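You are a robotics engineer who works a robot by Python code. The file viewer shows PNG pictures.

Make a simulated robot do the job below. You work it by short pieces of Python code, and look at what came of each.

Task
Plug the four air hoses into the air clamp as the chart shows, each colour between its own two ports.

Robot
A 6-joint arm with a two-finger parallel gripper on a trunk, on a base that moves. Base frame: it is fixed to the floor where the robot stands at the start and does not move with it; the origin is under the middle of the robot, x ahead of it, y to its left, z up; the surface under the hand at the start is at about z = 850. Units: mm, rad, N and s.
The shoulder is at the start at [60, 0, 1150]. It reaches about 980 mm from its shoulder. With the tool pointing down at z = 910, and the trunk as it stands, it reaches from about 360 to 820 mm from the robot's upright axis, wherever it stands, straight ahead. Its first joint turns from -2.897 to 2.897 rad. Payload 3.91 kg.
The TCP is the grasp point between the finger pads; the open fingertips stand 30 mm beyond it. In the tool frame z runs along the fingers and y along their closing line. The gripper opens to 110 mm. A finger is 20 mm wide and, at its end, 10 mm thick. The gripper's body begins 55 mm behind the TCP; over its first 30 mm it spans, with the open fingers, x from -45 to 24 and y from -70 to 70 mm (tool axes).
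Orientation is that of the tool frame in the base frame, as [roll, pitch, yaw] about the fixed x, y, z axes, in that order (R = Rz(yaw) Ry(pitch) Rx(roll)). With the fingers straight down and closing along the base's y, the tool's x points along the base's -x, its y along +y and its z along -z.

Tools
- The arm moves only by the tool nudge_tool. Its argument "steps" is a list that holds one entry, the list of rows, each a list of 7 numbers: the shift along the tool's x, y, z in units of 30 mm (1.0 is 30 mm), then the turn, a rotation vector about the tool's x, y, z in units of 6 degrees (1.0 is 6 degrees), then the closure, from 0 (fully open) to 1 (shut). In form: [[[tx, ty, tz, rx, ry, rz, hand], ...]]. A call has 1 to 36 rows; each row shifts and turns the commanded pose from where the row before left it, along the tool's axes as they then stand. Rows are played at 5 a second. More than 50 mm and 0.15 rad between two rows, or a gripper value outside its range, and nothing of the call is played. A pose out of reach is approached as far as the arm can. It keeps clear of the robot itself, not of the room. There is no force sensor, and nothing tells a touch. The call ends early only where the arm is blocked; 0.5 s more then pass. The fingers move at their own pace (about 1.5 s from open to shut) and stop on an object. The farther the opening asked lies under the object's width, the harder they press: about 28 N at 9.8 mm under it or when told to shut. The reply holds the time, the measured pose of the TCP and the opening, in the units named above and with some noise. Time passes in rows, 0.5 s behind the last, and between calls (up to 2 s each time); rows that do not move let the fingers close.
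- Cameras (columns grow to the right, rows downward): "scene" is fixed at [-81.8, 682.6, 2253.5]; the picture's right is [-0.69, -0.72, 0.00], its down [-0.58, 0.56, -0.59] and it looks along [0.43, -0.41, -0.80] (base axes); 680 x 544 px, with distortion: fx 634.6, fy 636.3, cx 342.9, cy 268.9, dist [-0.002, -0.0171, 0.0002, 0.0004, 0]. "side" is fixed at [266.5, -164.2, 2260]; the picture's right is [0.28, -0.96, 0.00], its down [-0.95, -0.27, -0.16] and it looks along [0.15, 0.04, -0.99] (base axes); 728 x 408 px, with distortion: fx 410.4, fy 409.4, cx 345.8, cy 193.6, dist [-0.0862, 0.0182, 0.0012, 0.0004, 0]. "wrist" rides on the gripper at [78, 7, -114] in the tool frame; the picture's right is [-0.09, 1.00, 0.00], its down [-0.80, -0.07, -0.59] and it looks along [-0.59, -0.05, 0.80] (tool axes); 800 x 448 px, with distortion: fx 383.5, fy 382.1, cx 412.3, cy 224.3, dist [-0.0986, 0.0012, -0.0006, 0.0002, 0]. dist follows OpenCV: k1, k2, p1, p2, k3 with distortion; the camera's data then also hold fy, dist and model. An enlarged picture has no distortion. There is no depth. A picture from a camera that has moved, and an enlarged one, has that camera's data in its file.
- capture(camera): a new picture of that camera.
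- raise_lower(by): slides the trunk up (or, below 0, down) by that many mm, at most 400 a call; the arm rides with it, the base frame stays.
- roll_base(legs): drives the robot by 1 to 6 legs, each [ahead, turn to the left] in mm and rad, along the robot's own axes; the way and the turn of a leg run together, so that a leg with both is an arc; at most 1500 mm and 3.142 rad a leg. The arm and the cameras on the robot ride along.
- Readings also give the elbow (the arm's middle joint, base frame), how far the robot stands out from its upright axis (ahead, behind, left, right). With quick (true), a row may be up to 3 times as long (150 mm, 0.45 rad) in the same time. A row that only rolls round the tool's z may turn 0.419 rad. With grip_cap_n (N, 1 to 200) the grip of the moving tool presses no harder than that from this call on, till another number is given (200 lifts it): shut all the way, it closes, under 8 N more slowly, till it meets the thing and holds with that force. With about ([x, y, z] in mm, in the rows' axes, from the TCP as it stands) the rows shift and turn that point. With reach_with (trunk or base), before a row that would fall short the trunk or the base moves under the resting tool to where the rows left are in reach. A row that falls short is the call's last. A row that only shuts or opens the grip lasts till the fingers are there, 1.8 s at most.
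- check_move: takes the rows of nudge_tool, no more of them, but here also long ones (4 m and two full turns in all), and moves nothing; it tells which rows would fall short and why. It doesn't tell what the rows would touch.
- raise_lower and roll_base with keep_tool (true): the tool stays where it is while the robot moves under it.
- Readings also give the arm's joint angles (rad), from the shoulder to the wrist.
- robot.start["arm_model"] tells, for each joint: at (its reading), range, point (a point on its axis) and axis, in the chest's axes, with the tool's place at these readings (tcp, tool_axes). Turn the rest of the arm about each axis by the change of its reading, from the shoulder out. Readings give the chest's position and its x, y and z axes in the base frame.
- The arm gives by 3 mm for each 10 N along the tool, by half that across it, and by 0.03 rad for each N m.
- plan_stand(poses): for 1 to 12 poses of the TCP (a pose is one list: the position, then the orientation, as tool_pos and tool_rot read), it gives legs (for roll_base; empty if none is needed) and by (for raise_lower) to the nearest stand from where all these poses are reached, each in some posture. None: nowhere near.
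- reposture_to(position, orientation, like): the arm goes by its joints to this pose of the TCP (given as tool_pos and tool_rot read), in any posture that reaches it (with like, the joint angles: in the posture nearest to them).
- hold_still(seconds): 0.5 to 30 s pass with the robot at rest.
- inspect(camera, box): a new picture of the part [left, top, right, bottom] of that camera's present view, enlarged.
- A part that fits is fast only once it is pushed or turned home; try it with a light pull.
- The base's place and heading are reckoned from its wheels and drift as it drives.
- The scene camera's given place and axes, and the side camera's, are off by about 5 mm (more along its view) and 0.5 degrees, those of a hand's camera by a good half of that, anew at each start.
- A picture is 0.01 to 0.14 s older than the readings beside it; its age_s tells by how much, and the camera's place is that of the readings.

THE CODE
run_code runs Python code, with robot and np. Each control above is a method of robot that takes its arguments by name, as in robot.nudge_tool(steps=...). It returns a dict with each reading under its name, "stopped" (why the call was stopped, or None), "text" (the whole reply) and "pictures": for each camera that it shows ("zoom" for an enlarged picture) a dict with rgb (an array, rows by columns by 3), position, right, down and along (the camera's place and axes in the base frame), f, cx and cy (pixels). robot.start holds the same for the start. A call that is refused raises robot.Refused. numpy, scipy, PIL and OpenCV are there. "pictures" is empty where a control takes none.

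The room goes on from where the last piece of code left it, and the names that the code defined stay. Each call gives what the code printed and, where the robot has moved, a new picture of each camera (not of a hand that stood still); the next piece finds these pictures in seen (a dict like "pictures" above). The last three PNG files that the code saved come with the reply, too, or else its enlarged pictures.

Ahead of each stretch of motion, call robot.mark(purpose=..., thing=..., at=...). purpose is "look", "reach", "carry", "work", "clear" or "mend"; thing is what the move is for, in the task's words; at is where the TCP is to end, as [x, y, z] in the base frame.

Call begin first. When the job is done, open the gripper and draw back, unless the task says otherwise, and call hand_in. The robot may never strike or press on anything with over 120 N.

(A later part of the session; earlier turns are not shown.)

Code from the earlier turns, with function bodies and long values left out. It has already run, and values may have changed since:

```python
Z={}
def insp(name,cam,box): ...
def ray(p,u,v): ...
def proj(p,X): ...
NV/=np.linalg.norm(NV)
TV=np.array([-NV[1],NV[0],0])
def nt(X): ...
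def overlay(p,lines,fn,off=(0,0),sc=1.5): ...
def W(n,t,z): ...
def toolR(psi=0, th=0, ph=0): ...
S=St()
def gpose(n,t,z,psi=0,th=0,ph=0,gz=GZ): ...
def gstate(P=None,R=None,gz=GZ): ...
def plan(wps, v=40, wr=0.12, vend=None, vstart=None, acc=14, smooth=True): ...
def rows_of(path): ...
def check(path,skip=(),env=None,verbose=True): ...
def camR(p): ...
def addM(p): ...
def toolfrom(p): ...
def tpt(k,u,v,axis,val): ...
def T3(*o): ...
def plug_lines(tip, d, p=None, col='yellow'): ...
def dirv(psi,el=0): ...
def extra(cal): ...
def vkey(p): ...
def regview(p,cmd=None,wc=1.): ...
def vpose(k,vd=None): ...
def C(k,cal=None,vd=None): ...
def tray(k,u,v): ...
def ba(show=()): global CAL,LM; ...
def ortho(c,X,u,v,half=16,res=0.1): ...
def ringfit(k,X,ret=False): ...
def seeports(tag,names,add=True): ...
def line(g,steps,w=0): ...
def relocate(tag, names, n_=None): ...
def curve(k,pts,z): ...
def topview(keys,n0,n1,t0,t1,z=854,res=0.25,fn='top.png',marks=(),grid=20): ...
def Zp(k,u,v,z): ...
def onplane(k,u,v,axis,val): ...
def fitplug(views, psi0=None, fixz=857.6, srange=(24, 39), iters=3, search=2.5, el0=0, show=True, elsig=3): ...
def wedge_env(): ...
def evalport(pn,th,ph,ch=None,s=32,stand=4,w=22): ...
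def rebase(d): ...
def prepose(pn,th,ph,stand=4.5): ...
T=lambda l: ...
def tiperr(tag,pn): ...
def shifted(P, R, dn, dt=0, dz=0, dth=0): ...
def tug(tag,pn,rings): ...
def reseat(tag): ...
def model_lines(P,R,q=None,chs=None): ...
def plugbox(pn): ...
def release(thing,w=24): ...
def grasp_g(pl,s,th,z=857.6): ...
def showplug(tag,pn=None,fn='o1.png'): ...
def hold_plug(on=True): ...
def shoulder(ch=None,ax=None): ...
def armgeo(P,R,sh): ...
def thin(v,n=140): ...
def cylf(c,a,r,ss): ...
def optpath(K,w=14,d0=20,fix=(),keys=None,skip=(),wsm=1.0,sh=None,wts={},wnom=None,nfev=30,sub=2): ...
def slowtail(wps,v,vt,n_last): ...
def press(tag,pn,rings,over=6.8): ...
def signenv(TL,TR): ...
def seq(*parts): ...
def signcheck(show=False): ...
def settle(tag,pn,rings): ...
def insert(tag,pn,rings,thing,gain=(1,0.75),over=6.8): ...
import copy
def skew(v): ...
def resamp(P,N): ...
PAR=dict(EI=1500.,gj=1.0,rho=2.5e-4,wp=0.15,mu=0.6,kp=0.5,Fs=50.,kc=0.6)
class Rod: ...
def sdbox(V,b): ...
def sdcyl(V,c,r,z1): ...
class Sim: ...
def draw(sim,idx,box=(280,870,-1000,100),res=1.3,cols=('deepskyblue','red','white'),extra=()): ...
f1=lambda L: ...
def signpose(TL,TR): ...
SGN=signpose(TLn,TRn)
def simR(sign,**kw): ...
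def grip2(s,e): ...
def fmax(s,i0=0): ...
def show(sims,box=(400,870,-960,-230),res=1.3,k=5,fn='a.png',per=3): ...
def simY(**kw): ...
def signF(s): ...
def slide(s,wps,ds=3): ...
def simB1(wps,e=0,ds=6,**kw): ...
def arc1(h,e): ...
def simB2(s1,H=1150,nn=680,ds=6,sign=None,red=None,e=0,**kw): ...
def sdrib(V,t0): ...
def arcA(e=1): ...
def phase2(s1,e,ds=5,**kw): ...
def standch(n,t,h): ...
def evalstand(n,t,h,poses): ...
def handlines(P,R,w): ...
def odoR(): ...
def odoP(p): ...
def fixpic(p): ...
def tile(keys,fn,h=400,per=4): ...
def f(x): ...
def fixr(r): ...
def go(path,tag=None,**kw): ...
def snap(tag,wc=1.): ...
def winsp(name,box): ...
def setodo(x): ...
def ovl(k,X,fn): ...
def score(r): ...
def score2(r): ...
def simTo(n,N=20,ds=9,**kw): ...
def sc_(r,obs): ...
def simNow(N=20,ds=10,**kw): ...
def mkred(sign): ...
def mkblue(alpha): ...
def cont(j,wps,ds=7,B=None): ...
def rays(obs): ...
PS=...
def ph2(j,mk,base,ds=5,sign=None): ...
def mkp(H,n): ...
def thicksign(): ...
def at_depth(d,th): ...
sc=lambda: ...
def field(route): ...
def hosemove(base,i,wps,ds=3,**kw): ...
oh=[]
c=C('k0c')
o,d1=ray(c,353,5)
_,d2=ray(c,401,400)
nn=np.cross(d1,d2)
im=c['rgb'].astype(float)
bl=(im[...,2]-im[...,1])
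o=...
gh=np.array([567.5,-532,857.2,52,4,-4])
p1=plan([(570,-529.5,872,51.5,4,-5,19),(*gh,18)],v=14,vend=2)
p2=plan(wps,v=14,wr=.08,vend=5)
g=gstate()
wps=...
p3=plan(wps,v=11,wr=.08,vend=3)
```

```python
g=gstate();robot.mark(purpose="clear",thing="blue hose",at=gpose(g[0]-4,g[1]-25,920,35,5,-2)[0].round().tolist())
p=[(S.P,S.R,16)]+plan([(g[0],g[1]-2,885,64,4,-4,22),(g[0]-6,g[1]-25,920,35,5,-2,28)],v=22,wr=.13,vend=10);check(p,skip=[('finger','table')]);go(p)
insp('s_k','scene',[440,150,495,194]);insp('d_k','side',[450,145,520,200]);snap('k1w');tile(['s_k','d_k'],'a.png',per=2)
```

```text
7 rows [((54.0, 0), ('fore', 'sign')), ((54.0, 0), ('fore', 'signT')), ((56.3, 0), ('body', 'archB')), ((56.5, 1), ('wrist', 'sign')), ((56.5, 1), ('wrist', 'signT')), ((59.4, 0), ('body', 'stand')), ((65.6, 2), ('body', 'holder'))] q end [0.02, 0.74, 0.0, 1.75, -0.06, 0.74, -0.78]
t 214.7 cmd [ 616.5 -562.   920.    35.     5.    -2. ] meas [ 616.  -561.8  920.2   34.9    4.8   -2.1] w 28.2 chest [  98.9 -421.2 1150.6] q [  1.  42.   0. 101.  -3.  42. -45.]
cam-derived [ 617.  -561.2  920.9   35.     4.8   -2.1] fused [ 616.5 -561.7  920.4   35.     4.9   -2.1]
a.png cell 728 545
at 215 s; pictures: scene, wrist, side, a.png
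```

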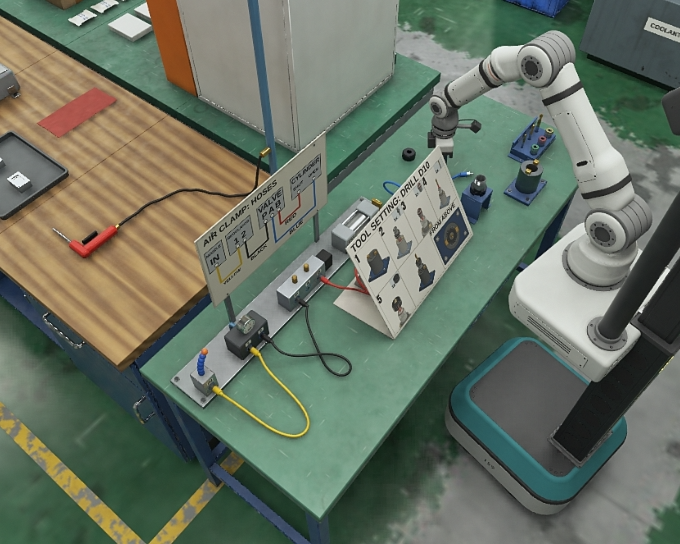

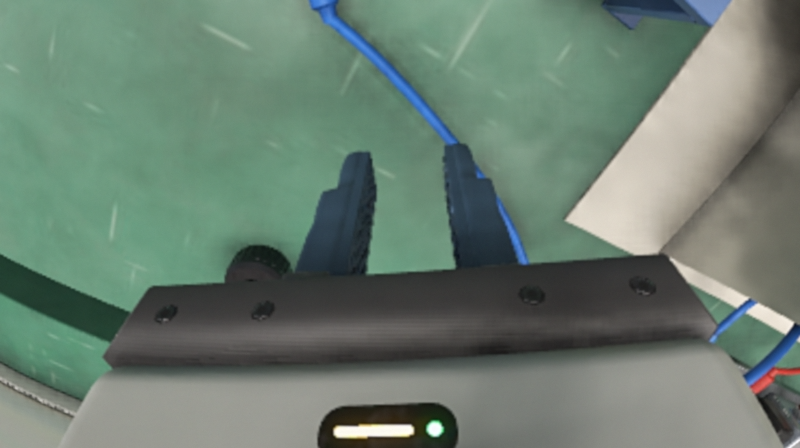

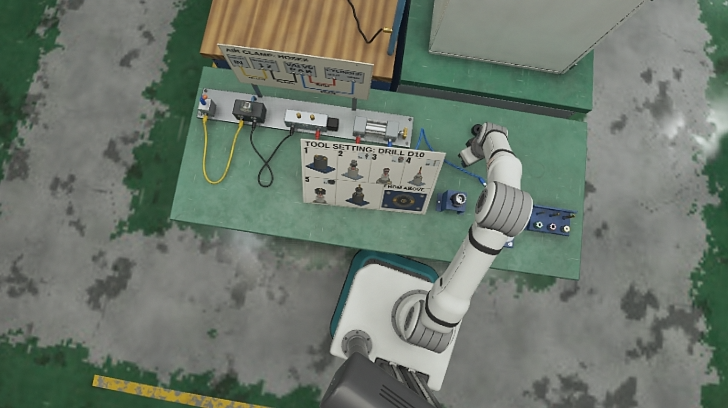

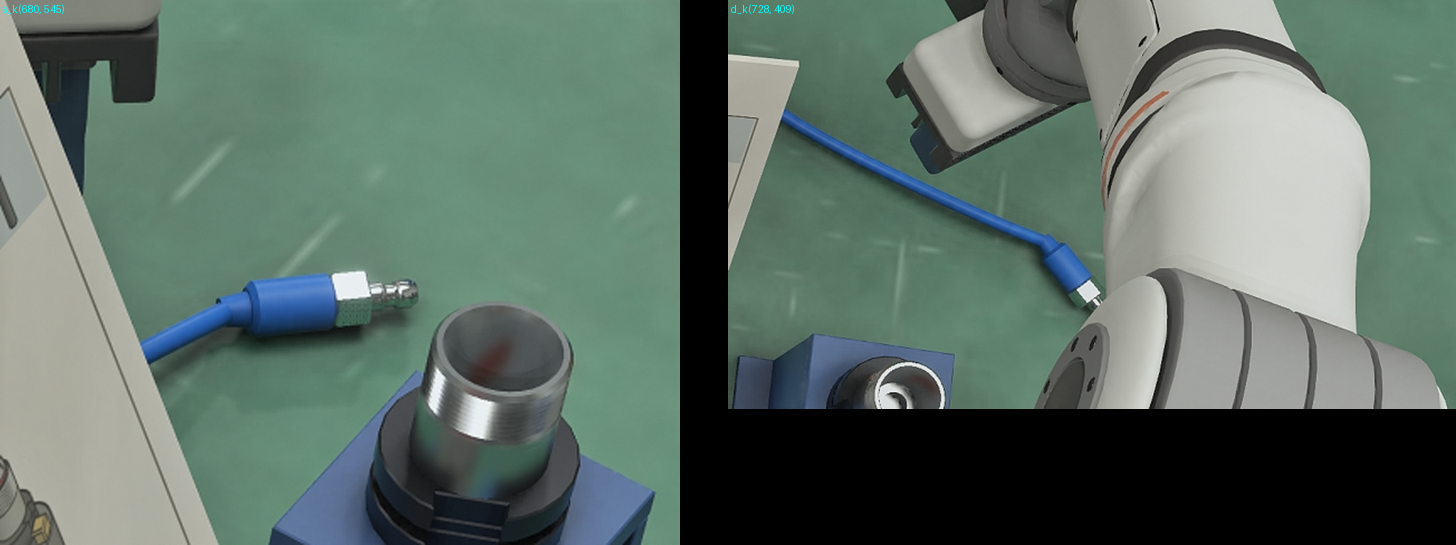

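```python
pb=fitplug({'s_k':[(418,292,0.5),(337,302,21.7),(221,312,49.5)],'d_k':[(351,286,21.7),(319,241,49.5)]},fixz=857.3)
gb=grasp_g(pb,33,10,857.3);up_=-nt(toolR(*gb[3:])[:,2]);pre=np.r_[gb[:3]+up_*36,gb[3:]];print(gb)
pth=plan([(598,-600,935,-25,6,0,28),(578,-628,922,-95,9,0,28),(*pre,28)],v=30,wr=.147,vstart=10,vend=5);check(pth+[(*gpose(*gb),28)],skip=[('finger','table')]);print(robot.check_move(steps=[rows_of(pth+[(*gpose(*gb),28)])])['text'][:80])
```

```text
tip [ 552.1 -656.2  858.2] psi -136.8 el 2.4 r 6.86 grip(32) [ 575.4 -634.3  856.9] rms 0.76 32
[ 576.1 -633.6  857.3 -136.8   10.     0. ]
24 rows [((39.2, 23), ('body', 'stand')), ((48.1, 20), ('body', 'holder')), ((64.8, 19), ('finger', 'stand')), ((65.3, 20), ('body', 'fixture')), ((71.2, 23), ('flange', 'holder')), ((76.0, 19), ('finger', 'holder')), ((84.6, 0), ('body', 'sign'))] q end [0.26, 0.79, 0.0, 1.92, 0.43, 0.4, 1.54]
every row is in reach
at 215 s; pictures: scene, wrist, side, fit.png
```

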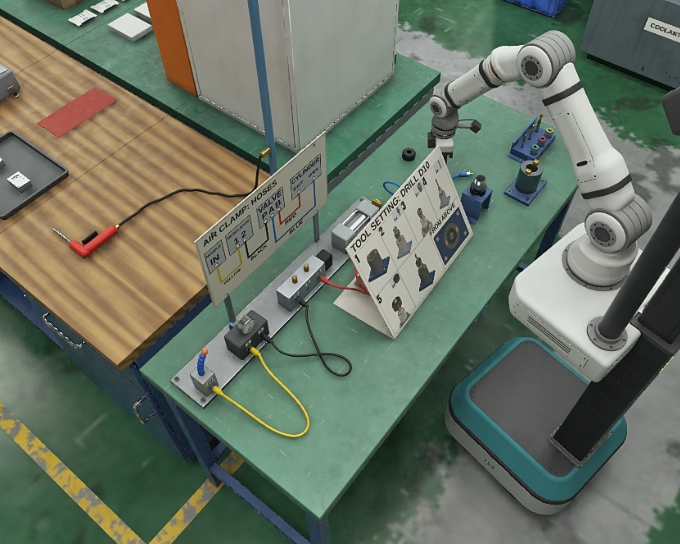

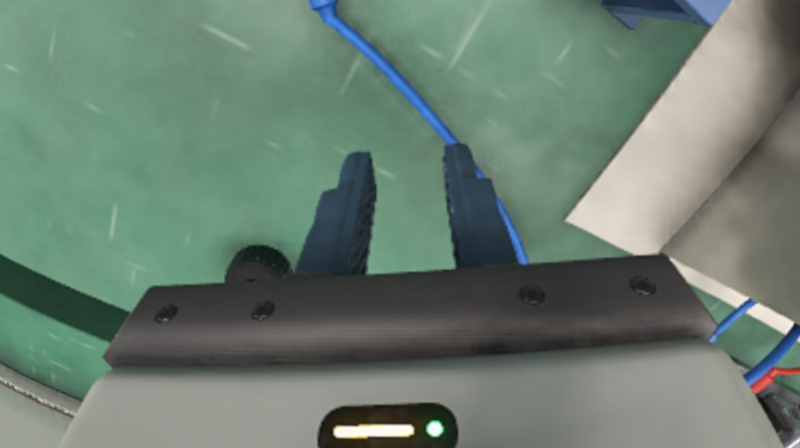

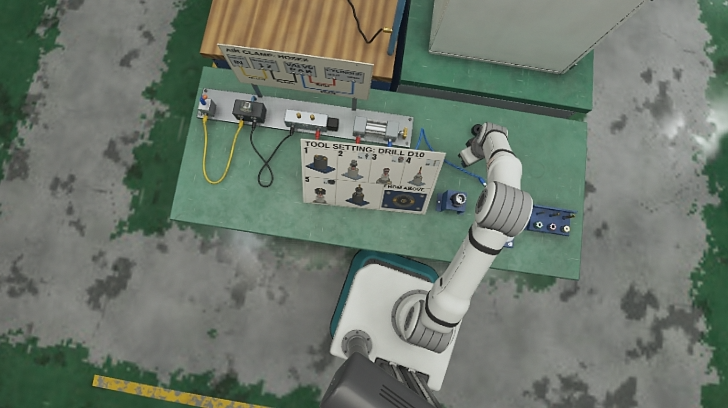

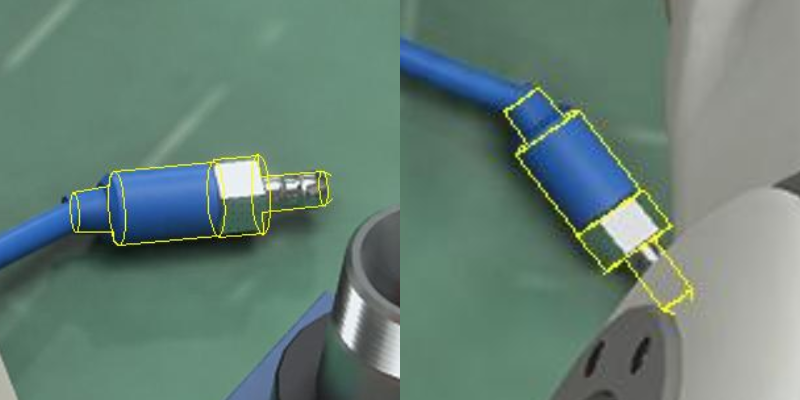

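```python
gb=grasp_g(pb,33,7,857.3);up_=-nt(toolR(*gb[3:])[:,2]);pre=np.r_[gb[:3]+up_*30,gb[3:]]
pth=plan([(600,-598,925,-25,6,0,28),(582,-625,912,-95,7,0,28),(*pre,28)],v=30,wr=.147,vstart=12,vend=8)
robot.mark(purpose="reach",thing="blue hose",at=gpose(*gb)[0].round().tolist());go(pth);snap('k2w');winsp('k2c',[350,100,470,215])
overlay(C('k2c'),plug_lines(pb[0],pb[1],C('k2c')),'a.png',sc=1.5)
```

```text
t 219.6 cmd [ 573.5 -636.1  887.1 -136.8    7.    -0. ] meas [ 573.8 -635.5  887.9 -137.     7.     0.2] w 28.2 chest [  99.  -421.1 1150.6] q [ 14.  41.   0. 110.  15.  27.  99.]
cam-derived [ 575.  -635.4  887.  -136.8    7.1    0.2] fused [ 574.1 -635.7  887.3 -136.9    7.     0.1]
at 220 s; pictures: scene, wrist, side, a.png
```

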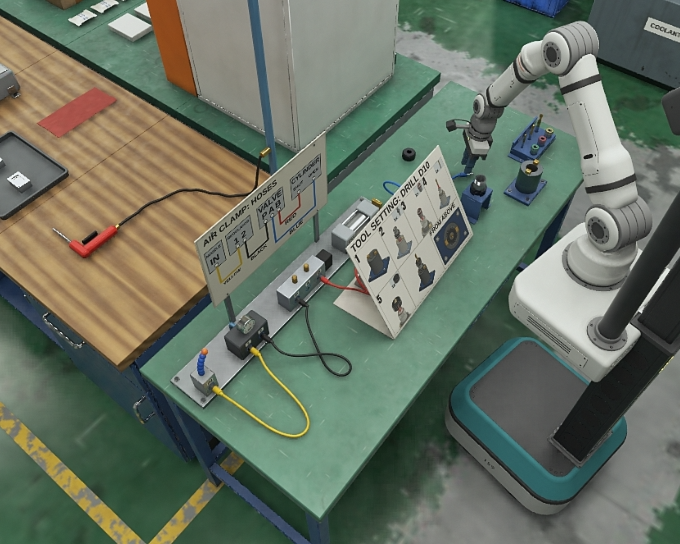

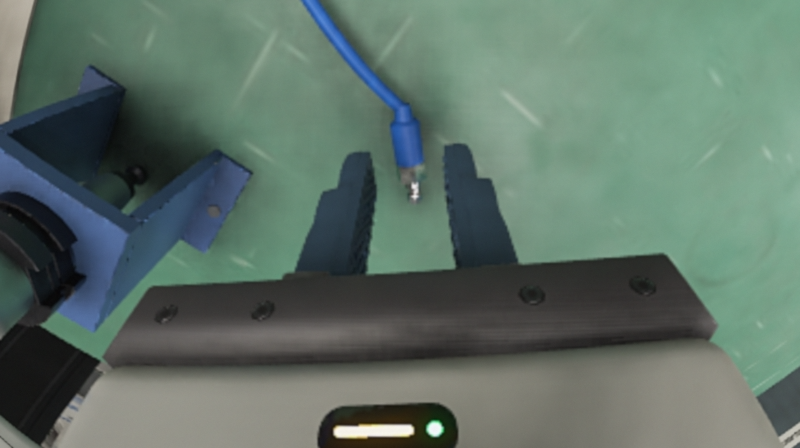

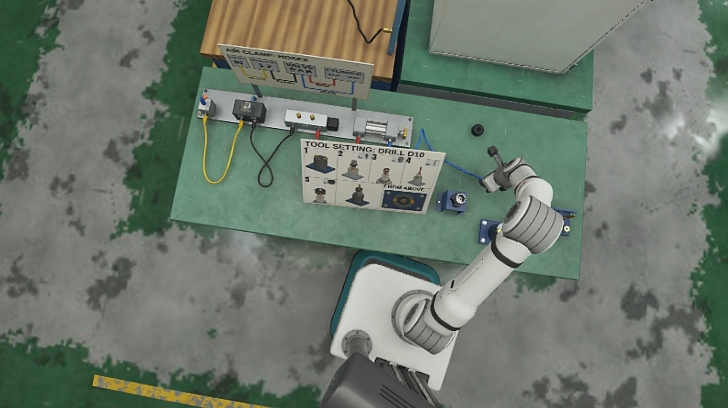

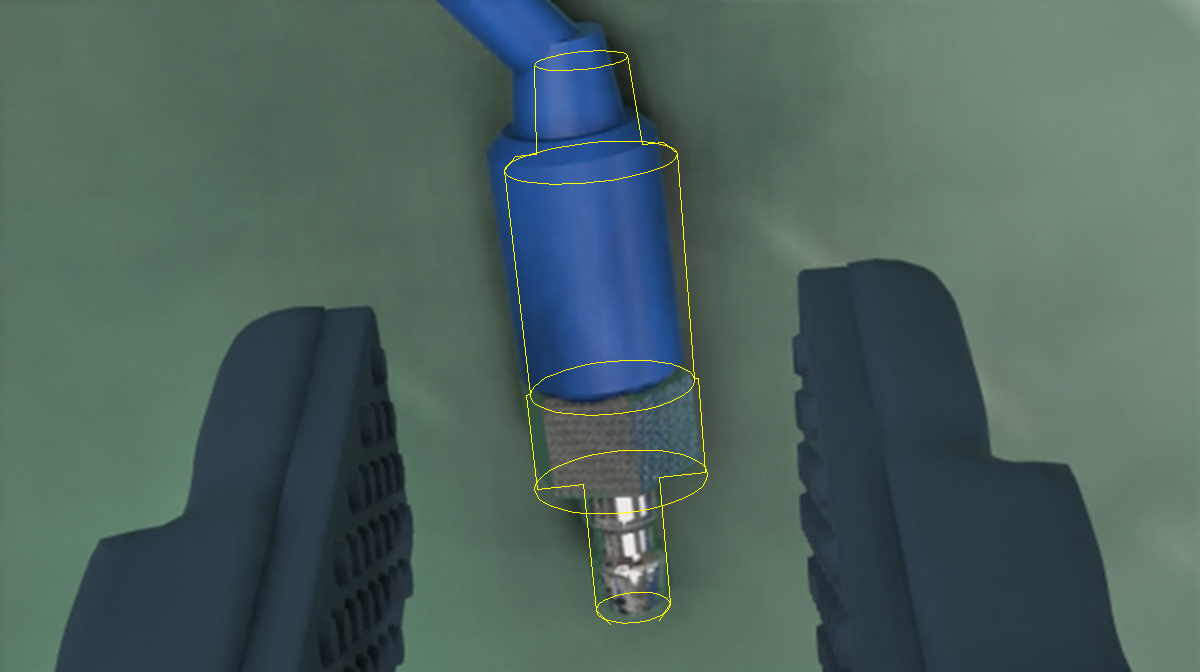

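```python
pw=fitplug({'k2c':[(635/1.5,612/1.5,0.5),(603/1.5,376/1.5,21.7),(561/1.5,42/1.5,49.5)]},fixz=857.2,el0=1.5,elsig=1.0,show=False)
gb=grasp_g(pw,33,7,857.3);print(gb)
go(plan([(*gb,28)],v=14,vend=2)+[(*gpose(*gb),0)]);snap('k3w')
P,R=vpose('k3w');tipT=R.T@(pw[0]-P);tipT[1]=0;dT=R.T@pw[1];dT[1]=0;dT/=np.linalg.norm(dT);print(tipT,dT);hold_plug(True);showplug('k3w')
insp('s_k','scene',[445,150,495,190]);overlay(C('s_k'),plug_lines(P+R@tipT,R@dT,C('s_k'),'yellow'),'a.png',sc=1.2)
```

```text
tip [ 552.9 -655.6  858.3] psi -134.9 el 2.0 r 6.90 grip(32) [ 575.5 -632.9  857.2] rms 0.32 16
[ 576.2 -632.2  857.3 -134.9    7.     0. ]
t 221.2 cmd [ 576.2 -632.2  857.3 -134.9    7.    -0. ] meas [ 575.6 -630.5  858.2 -134.9    6.8    0.2] w 12.6 chest [  98.9 -421.2 1150.6] q [ 14.  45.   0. 109.  16.  24.  96.]
cam-derived [ 576.5 -629.8  857.8 -134.8    6.9    0.1] fused [ 576.1 -630.8  857.8 -134.9    6.9    0.1]
[-33.6   0.   21.4] [-1.   0.  -0.2]
at 221 s; pictures: scene, wrist, side, o1.png, a.png
```

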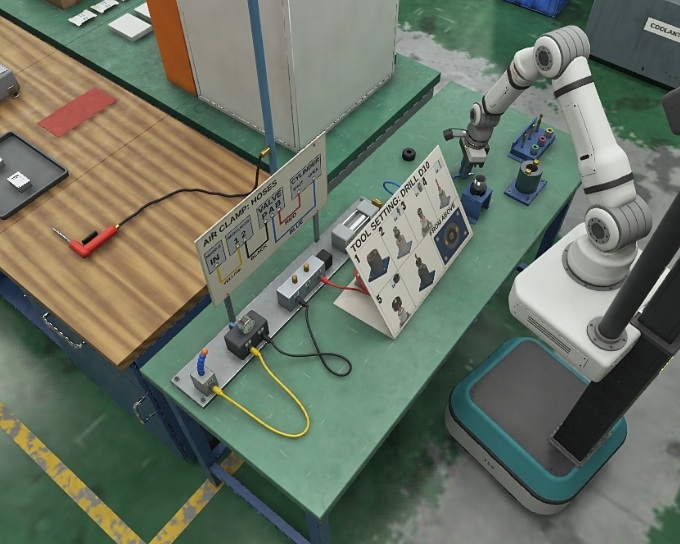

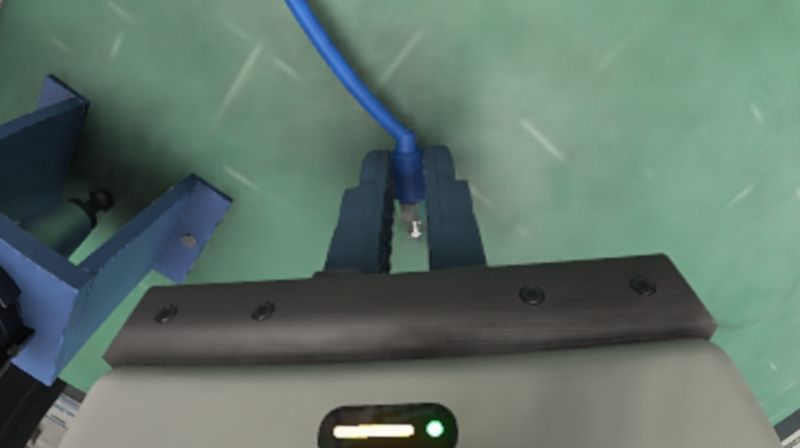

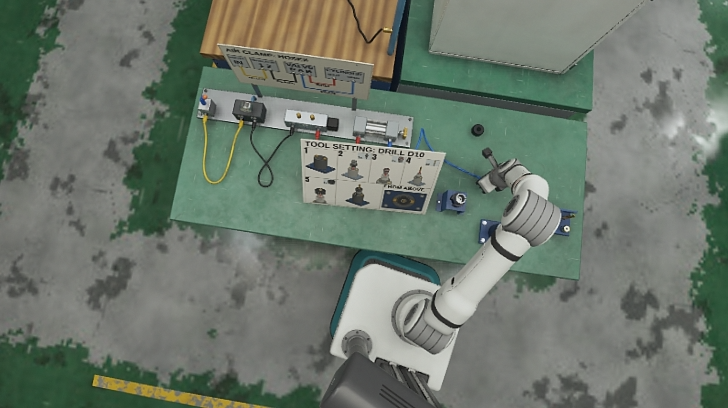

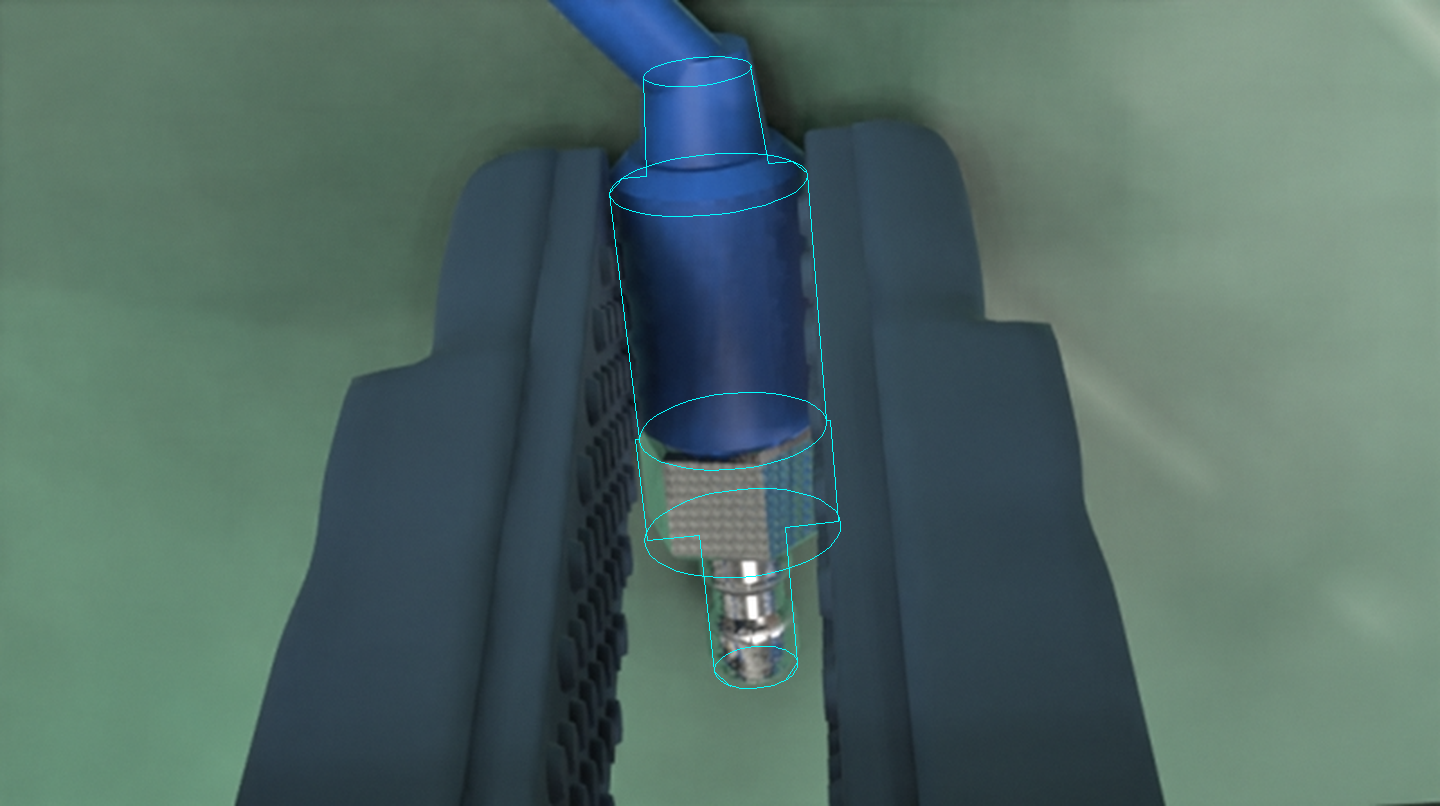

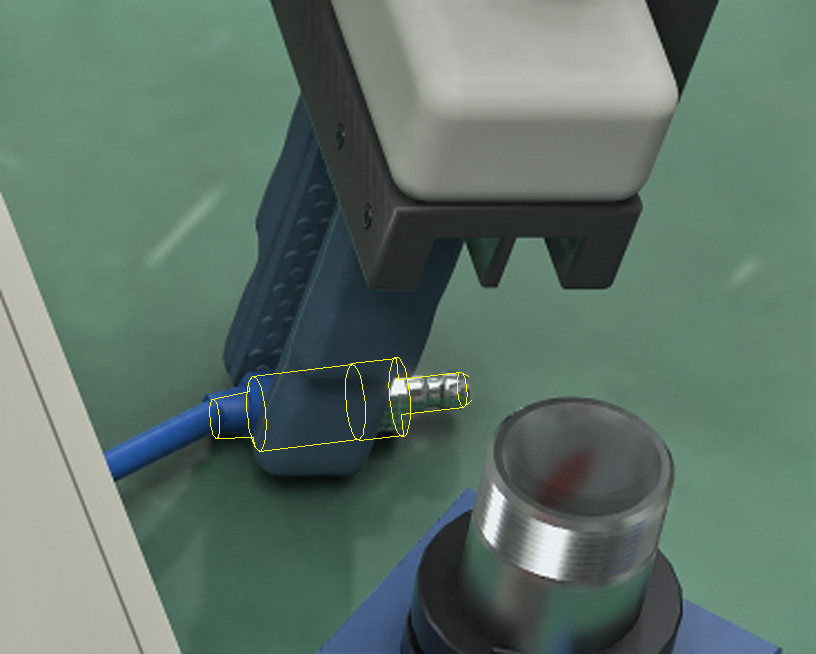

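```python
tipT=tipT-0.9*dT+[0,0,0.4];dT=toolR(0,7.8,0).T@NV;hold_plug(True);thA=7.8;gA=prepose('A',thA,0,5);print(gA)
K=[(578,-630,890,-132,7,0),(625,-555,980,-92,6,0),(655,-450,1022,-40,8,0),(655,-340,1018,15,12,0),(655,-225,995,55,12,0),(648,-125,962,64,13,0),(637,-52,940,48,14,0),(627,-8,920,16,12,0),gA]
YA=optpath(K,d0=28,keys=['signT','chart','valve','btn1','btn2','cyl','solen','rib1','rib2','plugP','plugB','plugS','hoseR','holder'],wts={('plug','valve'):0.3,('finger','plugB'):.5,('finger','plugP'):.5,('finger','valve'):.5,'chart':1.2},wnom=[.1,.15,.25,.15,.1,.1],sub=3,wsm=.6)
PA=plan([(*y,0) for y in YA],v=28,wr=.12);check(PA,skip=[('finger','table'),('plug','table'),('finger','archB'),('plug','archB')])
base=copy.deepcopy(oh[4]);r=base.rods[0];g1=r.grip(0);r.off=np.diag([-1.,-1,1]);g1[4]=0;PAR.update(PS[1]);base.move(r,g1,[(576,-631,857.5,-135,0,0)],ds=4);base.signfix=None;base.rec();B11=base
def ph2b(j,Y,ds=4):
    PAR.update(PS[j]);PAR['Fs']=0.8;s=copy.deepcopy(B11);s.log=s.log[-1:];r=s.rods[0];s.vel=None
    s.g=s.move(r,np.array([576,-631,857.5,-135,0,0]),[(*y[:4],0,0) for y in Y]+[(645,2,892,0,0,0)],ds=ds);s.vel=None;s.settle(5);s.rec();print(j,fmax(s),((s.sign-SGN)*[1,1,57]).round(),signF(s).round(2),r.X()[:,2].max().round());return s
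oo2=[ph2b(j,YA) for j in range(3)];show(oo2,k=10,box=(400,800,-680,40),res=1.2,per=3)
```

```text
[628.1   2.  892.5   0.1   7.8  -0. ]
[ 578. -630.  890. -132.    7.    0.] [(47.8, 'body', 'holder'), (79.6, 'flange', 'holder'), (82.8, 'finger', 'holder')] 506
[ 614.1 -543.5  970.2  -80.8   10.2    1.6] [(41.2, 'cam', 'signT'), (90.6, 'finger', 'holder'), (90.8, 'body', 'holder')] 549
[ 638.9 -444.9 1014.6  -31.6   12.4    2.6] [(45.7, 'cam', 'signT'), (45.8, 'body', 'signT'), (60.4, 'finger', 'signT')] 595
[ 648.  -336.1 1018.    11.8   13.8    2.9] [(50.9, 'cam', 'signT'), (57.9, 'body', 'signT'), (70.2, 'plug', 'rib2')] 621
[ 645.3 -225.3  996.9   44.1   15.5    1.9] [(25.7, 'wrist', 'chart'), (37.0, 'cam', 'signT'), (37.9, 'body', 'signT')] 647
[ 637.9 -124.5  968.2   60.4   18.2   -0.6] [(31.7, 'cam', 'signT'), (32.7, 'wrist', 'chart'), (35.2, 'body', 'signT')] 691
[630.1 -45.6 943.3  58.6  19.4  -2.8] [(19.3, 'plug', 'valve'), (19.9, 'finger', 'valve'), (29.3, 'cam', 'signT')] 738
[630.3  -1.2 917.1  37.2  15.9  -2.2] [(7.9, 'plug', 'valve'), (14.3, 'finger', 'valve'), (20.5, 'finger', 'plugB')] 754
[628.1   2.  892.5   0.1   7.8  -0. ] [(5.0, 'plug', 'valve'), (19.7, 'finger', 'plugB'), (21.0, 'finger', 'plugP')] 716
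45 rows [((4.0, 41), ('plug', 'valve')), ((13.0, 38), ('finger', 'valve')), ((16.2, 39), ('finger', 'plugB')), ((17.7, 42), ('cam', 'sign')), ((17.7, 42), ('cam', 'signT')), ((18.2, 37), ('fore', 'signT')), ((19.5, 40), ('finger', 'plugP'))] q end [-0.86, 1.15, 0.0, 0.97, 0.09, 1.13, 0.62]
0 {'end01': 0.57, 'end00': 0.24, 'end05': 0.04, 'srib2': 0.2, 'rod': 0.03, 'rail': 0.14, 'splate': 0.05, 'sboard': 0.37, 'srib1': 0.19} [-0. -0. -0.] [-0.1  0.1 -0.1] 892.0
1 {'end01': 0.27, 'end00': 0.2, 'end05': 0.04, 'srib2': 0.25, 'rod': 0.02, 'rail': 0.12, 'splate': 0.03, 'sboard': 0.11, 'srib1': 0.16} [-0. -0. -0.] [-0.1  0.1 -0.1] 892.0
2 {'end01': 0.28, 'end00': 0.26, 'end05': 0.04, 'srib2': 0.32, 'rod': 0.05, 'rail': 0.13, 'splate': 0.05, 'sboard': 0.13, 'srib1': 0.2} [-0. -0. -0.] [-0.1  0.1 -0.1] 892.0
at 221 s; pictures: a.png
```

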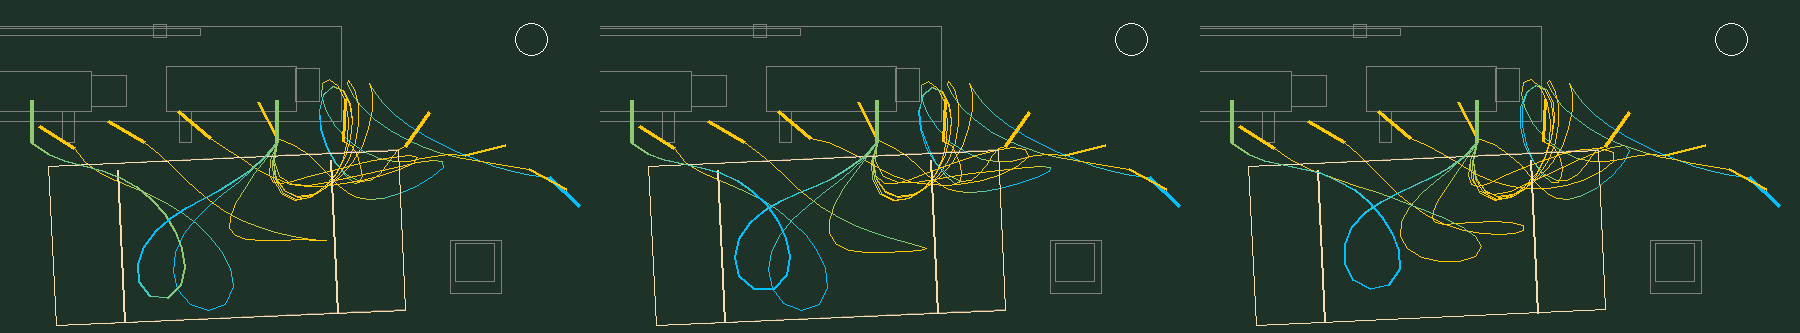

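```python
import inspect as _i
print(np.round(gstate(),1), S.w)
for y in YA: print(np.round(y,1))
print(len(PA))
```

```text
[ 576.2 -632.2  857.3 -134.9    7.    -0. ] 0
[ 578. -630.  890. -132.    7.    0.]
[ 614.1 -543.5  970.2  -80.8   10.2    1.6]
[ 638.9 -444.9 1014.6  -31.6   12.4    2.6]
[ 648.  -336.1 1018.    11.8   13.8    2.9]
[ 645.3 -225.3  996.9   44.1   15.5    1.9]
[ 637.9 -124.5  968.2   60.4   18.2   -0.6]
[630.1 -45.6 943.3  58.6  19.4  -2.8]
[630.3  -1.2 917.1  37.2  15.9  -2.2]
[628.1   2.  892.5   0.1   7.8  -0. ]
45
at 221 s; pictures: none, as the robot has not moved
```

```python
for i,p in enumerate(PA): print(i,np.round(gstate(p[0],p[1]),0),p[2])
from PIL import Image
r=robot.capture(camera='scene');Image.fromarray(r['pictures']['scene']['rgb']).resize((1360,1088)).save('a.png')
p=insp('pre_s','scene',[260,100,520,340]);Image.fromarray(p['rgb']).save('b.png')
p=insp('pre_d','side',[330,60,560,220]);Image.fromarray(p['rgb']).save('c.png')
signcheck()
```

```text
0 [ 577. -632.  870. -134.    7.   -0.] 0.0
1 [ 579. -629.  895. -131.    7.    0.] 0.0
2 [ 584. -620.  916. -124.    7.    0.] 0.0
3 [ 589. -609.  928. -117.    8.    0.] 0.0
4 [ 594. -597.  938. -111.    8.    1.] 0.0
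5 [ 599. -585.  946. -104.    9.    1.] 0.0
6 [ 603. -573.  953.  -97.    9.    1.] 0.0
7 [ 608. -561.  960.  -90.   10.    1.] 0.0
8 [ 613. -548.  967.  -83.   10.    2.] 0.0
9 [ 617. -536.  975.  -77.   10.    2.] 0.0
10 [ 621. -523.  983.  -70.   11.    2.] 0.0
11 [ 625. -510.  991.  -63.   11.    2.] 0.0
12 [ 628. -497.  999.  -56.   11.    2.] 0.0
13 [ 632. -483. 1005.  -49.   12.    2.] 0.0
14 [ 635. -469. 1010.  -43.   12.    3.] 0.0
15 [ 638. -454. 1014.  -36.   12.    3.] 0.0
16 [ 640. -439. 1015.  -29.   12.    3.] 0.0
17 [ 642. -424. 1016.  -22.   13.    3.] 0.0
18 [ 644. -408. 1017.  -15.   13.    3.] 0.0
19 [ 645. -391. 1017.   -9.   13.    3.] 0.0
20 [ 647. -374. 1018.   -2.   13.    3.] 0.0
21 [ 648. -355. 1018.    5.   14.    3.] 0.0
22 [ 648. -336. 1018.   12.   14.    3.] 0.0
23 [ 648. -316. 1017.   19.   14.    3.] 0.0
24 [ 647. -295. 1013.   25.   14.    3.] 0.0
25 [ 647. -272. 1008.   32.   15.    2.] 0.0
26 [ 646. -247. 1002.   39.   15.    2.] 0.0
27 [ 645. -221.  996.   45.   16.    2.] 0.0
28 [ 644. -195.  989.   51.   16.    1.] 0.0
29 [ 642. -168.  982.   56.   17.    1.] 0.0
30 [ 639. -142.  974.   60.   18.   -0.] 0.0
31 [ 637. -116.  966.   60.   18.   -1.] 0.0
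32 [634. -90. 958.  60.  19.  -2.] 0.0
33 [631. -63. 950.  59.  19.  -3.] 0.0
34 [630. -37. 940.  58.  19.  -3.] 0.0
35 [630. -18. 930.  51.  18.  -3.] 0.0
36 [630.  -7. 923.  44.  17.  -2.] 0.0
37 [630.  -1. 917.  38.  16.  -2.] 0.0
38 [630.  -0. 912.  31.  15.  -2.] 0.0
39 [630.   1. 906.  24.  13.  -2.] 0.0
40 [630.   1. 901.  18.  12.  -1.] 0.0
41 [629.   2. 897.  11.  11.  -1.] 0.0
42 [629.   2. 894.   6.   9.  -0.] 0.0
43 [628.   2. 893.   2.   8.  -0.] 0.0
44 [628.   2. 892.   0.   8.  -0.] 0.0
sign shift [([-0.2, -0.0], 0.99), ([22.8, 22.0], 0.37), ([-0.3, -0.2], 1.0)]
at 221 s; pictures: a.png, b.png, c.png
```

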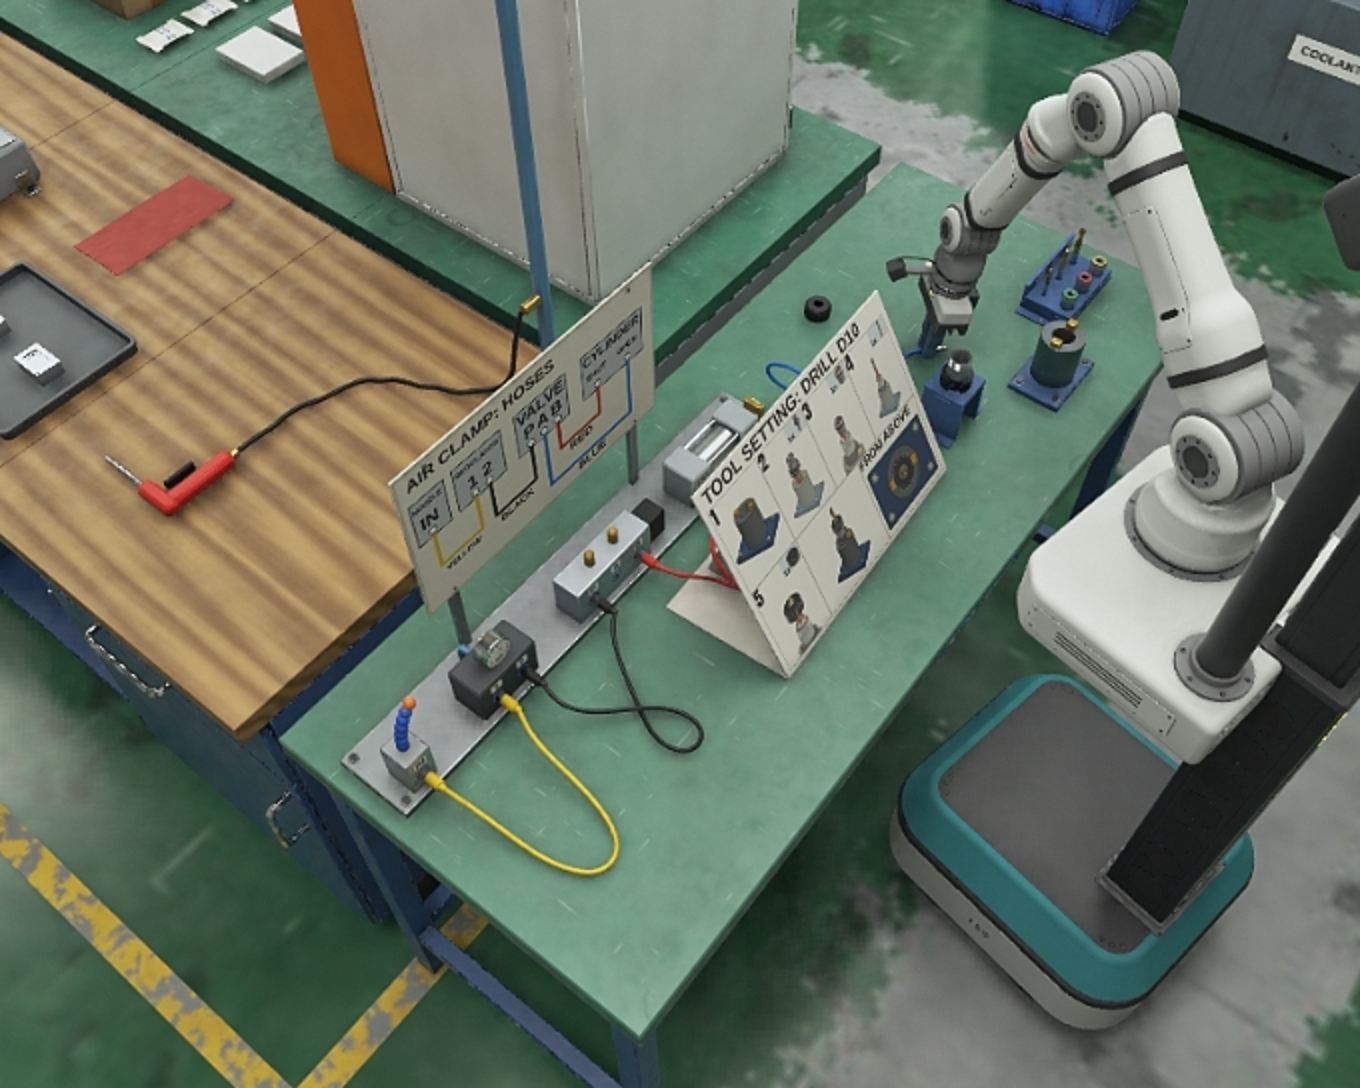

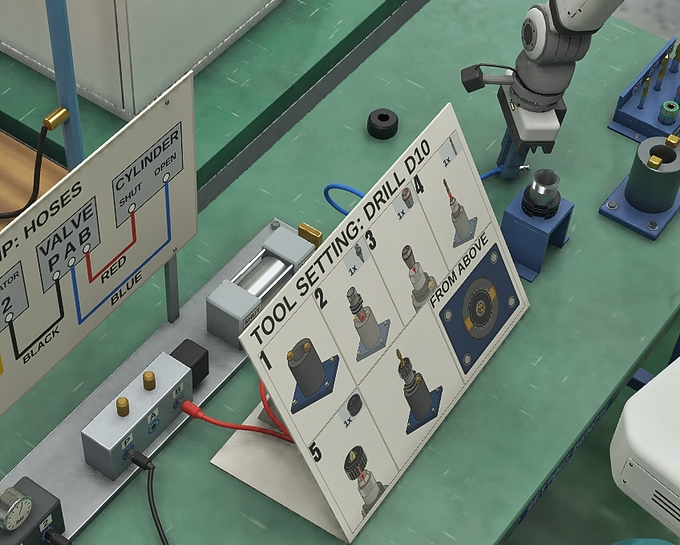

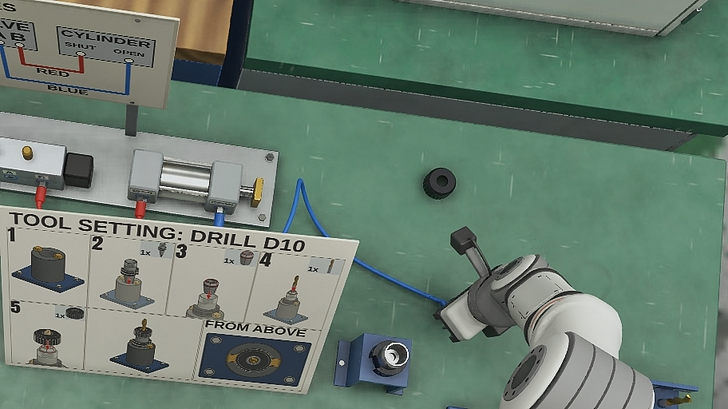

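```python
YA=np.array(YA);YA[7,0]=627.3;YA[6,0]=629
PA=plan([list(y)+[0] for y in YA],v=30,wr=0.12)
print(len(PA));check(PA,skip=('archB',))
for i in (20,22,24,30,31,32): print(i,gstate(PA[i][0],PA[i][1]))
```

```text
45
45 rows [((5.0, 43), ('plug', 'valve')), ((11.6, 0), ('plug', 'table')), ((14.4, 0), ('finger', 'table')), ((15.3, 38), ('finger', 'valve')), ((16.4, 41), ('cam', 'sign')), ((16.4, 41), ('cam', 'signT')), ((16.8, 39), ('finger', 'plugB'))] q end [-0.86, 1.15, 0.0, 0.97, 0.09, 1.13, 0.62]
20 [ 646.5 -376.8 1017.5   -3.    13.3    2.8]
22 [ 648.  -340.  1018.    10.5   13.8    2.9]
24 [ 647.6 -299.6 1014.    24.    14.3    2.7]
30 [ 639.5 -142.7  973.7   59.5   17.8   -0.1]
31 [ 636.9 -114.8  965.3   60.4   18.4   -0.9]
32 [633.5 -86.7 957.2  60.   18.9  -1.8]
at 221 s; pictures: none, as the robot has not moved
```

```python
robot.mark(purpose="carry",thing="blue hose",at=PA[-1][0].round().tolist())
go(PA[:23])
signcheck()
snap('bA1')
insp('m1','scene',[300,110,480,290]);insp('m2','side',[350,70,520,200])
Image.fromarray(Z['m1']['rgb']).save('a.png');Image.fromarray(Z['m2']['rgb']).save('b.png');Image.fromarray(Z['bA1']['rgb']).save('c.png')
```

```text
t 226.3 cmd [ 648.  -340.  1018.    10.5   13.8    2.9] meas [ 647.3 -341.6 1019.3   10.3   13.8    2.5] w 12.6 chest [  98.7 -421.5 1150.7] q [-22.  41.   0.  85.  -2.  68.   3.]
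sign shift [([-5.4, 106.1], 0.58), ([22.8, 22.0], 0.37), ([-0.3, -0.2], 0.99)]
cam-derived [ 646.4 -341.2 1017.9   10.4   13.7    2.5] fused [ 647.3 -340.9 1018.4   10.4   13.7    2.6]
at 226 s; pictures: scene, wrist, side, a.png, b.png, c.png
```

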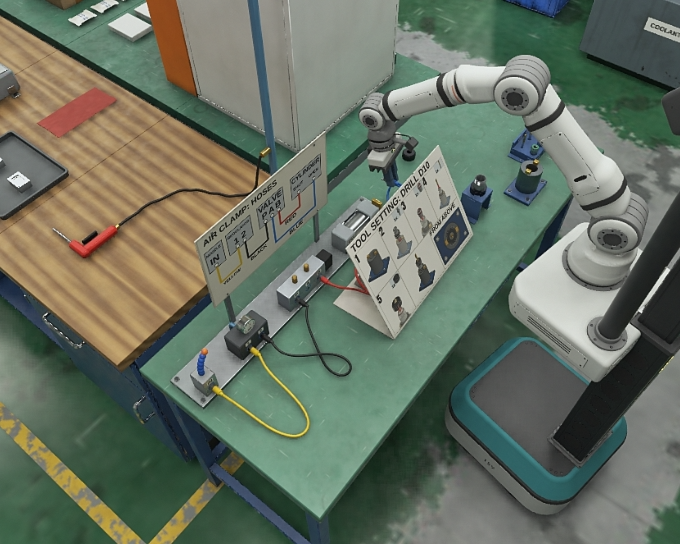

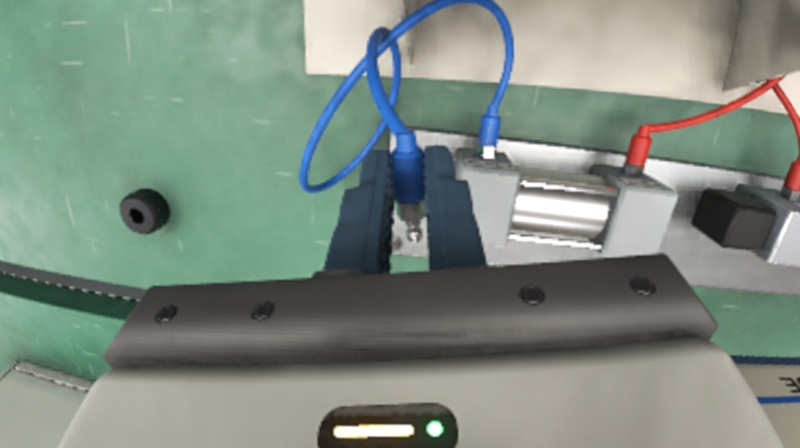

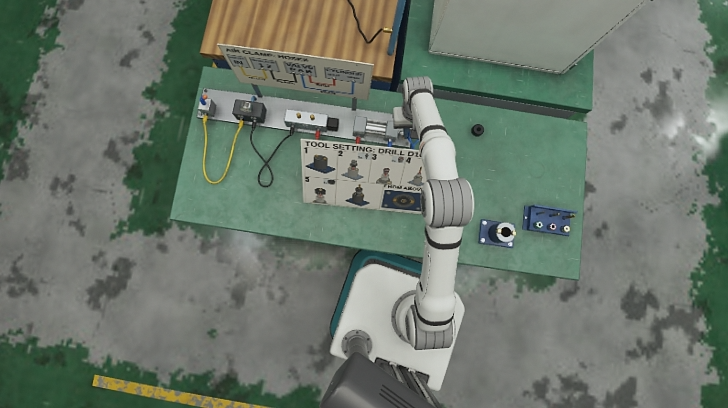

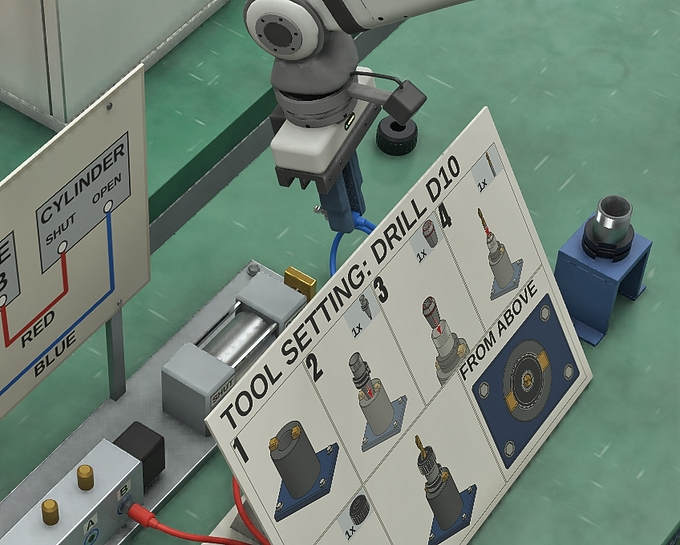

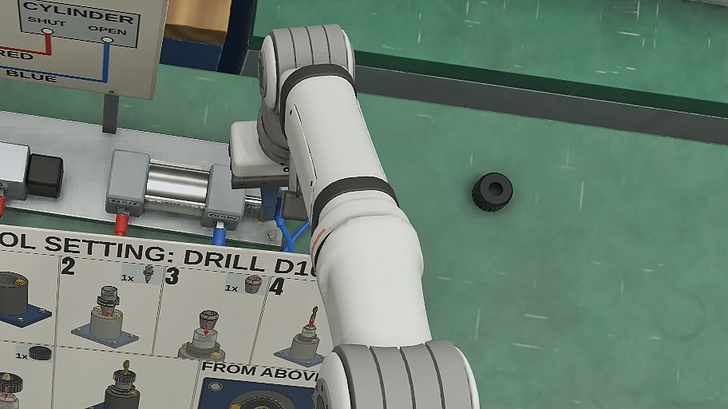

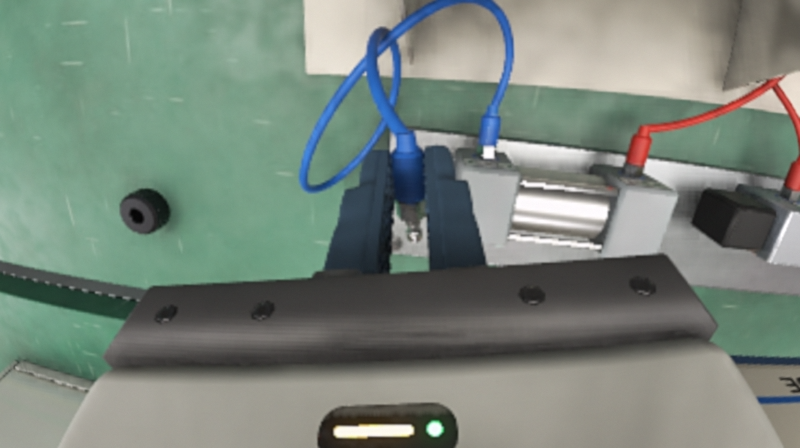

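```python
winsp('bA1z',[290,0,530,200]);Image.fromarray(Z['bA1z']['rgb']).save('a.png')
print(type(oo2),len(oo2));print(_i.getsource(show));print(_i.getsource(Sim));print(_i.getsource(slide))
```

```text
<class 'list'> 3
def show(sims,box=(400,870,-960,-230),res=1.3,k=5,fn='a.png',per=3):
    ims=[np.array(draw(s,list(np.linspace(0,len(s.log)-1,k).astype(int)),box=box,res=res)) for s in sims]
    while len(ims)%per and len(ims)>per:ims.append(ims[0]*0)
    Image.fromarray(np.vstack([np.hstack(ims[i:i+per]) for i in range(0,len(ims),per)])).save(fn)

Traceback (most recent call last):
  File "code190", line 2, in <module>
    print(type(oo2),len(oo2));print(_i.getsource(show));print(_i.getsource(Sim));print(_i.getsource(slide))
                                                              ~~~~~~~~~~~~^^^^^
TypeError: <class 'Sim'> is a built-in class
at 226 s; pictures: a.png
```

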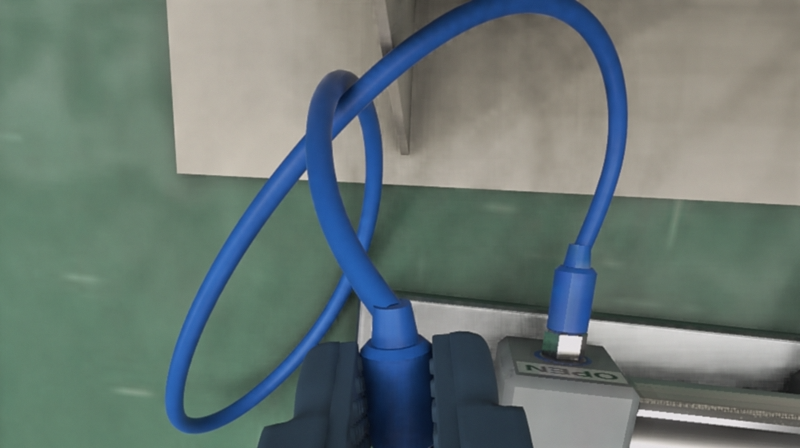

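```python
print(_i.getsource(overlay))
c=C('bA1');ls=[]
for o,cl in zip(oo2,('yellow','cyan','magenta')):
    best=None
    for i,(Xs,sg,F) in enumerate(o.log):
        for X in Xs[:1]:
            for e in (X[1],X[-2]):
                d=np.linalg.norm(e-[632,-343,1022])
                if best is None or d<best[0]:best=(d,i,X)
    print(best[:2],len(o.log[0][0]));X=best[2];print(np.round(X[::3]).astype(int).tolist())
    ls.append((np.array([W(*x) for x in X]),cl))
overlay(c,ls,'a.png',sc=1.6)
show(oo2,box=(400,800,-520,60),res=1.0,k=8,fn='b.png')
```

```text
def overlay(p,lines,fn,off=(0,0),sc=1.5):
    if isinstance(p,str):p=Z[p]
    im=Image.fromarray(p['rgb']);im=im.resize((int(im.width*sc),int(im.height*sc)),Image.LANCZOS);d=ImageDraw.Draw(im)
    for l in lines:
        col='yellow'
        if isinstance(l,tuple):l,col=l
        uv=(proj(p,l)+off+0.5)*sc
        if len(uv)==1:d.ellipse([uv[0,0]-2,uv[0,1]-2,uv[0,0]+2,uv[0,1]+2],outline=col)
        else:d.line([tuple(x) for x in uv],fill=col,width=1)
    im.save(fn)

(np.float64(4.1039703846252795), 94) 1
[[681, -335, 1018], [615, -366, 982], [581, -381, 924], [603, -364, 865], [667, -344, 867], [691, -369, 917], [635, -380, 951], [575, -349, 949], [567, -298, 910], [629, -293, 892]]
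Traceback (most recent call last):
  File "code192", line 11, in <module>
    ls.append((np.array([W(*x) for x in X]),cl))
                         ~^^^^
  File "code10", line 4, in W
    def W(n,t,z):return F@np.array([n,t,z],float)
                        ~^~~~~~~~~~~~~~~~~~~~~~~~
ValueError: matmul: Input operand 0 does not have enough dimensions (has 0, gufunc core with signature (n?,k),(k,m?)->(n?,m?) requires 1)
at 226 s; pictures: none, as the robot has not moved
```

```python
print(NV,[k for k in ('TV','UP','ZV') if k in globals()])
print(TV if 'TV' in globals() else None)
F=np.column_stack([NV,np.cross([0,0,1],NV),[0,0,1]]);print(F,gstate(),nt(LM['A']))
def cmpmodel(sims,tag,at,fn='a.png'):
    ls=[]
    for o,cl in zip(sims,('yellow','cyan','magenta')):
        best=None
        for i,(Xs,sg,FF) in enumerate(o.log):
            X=Xs[0]
            for e in (X[1],X[-2]):
                d=np.linalg.norm(e-at)
                if best is None or d<best[0]:best=(d,i,X)
        print(best[:2]);X=best[2]
        ls.append((np.array([W(*x) for x in X]),cl))
    overlay(C(tag),ls,fn,sc=1.6)
cmpmodel(oo2,'bA1',[632,-343,1022])
show(oo2,box=(400,800,-520,60),res=1.0,k=8,fn='b.png')
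```

```text
[1.  0.1 0. ] ['TV']
[-0.1  1.   0. ]
[[ 1.  -0.1  0. ]
 [ 0.1  1.   0. ]
 [ 0.   0.   1. ]] [ 648.  -340.  1018.    10.5   13.8    2.9] [666.    2.1 892.1]
(np.float64(4.1039703846252795), 94)
(np.float64(4.102761810819575), 94)
(np.float64(4.100007043753119), 94)
at 226 s; pictures: a.png, b.png
```

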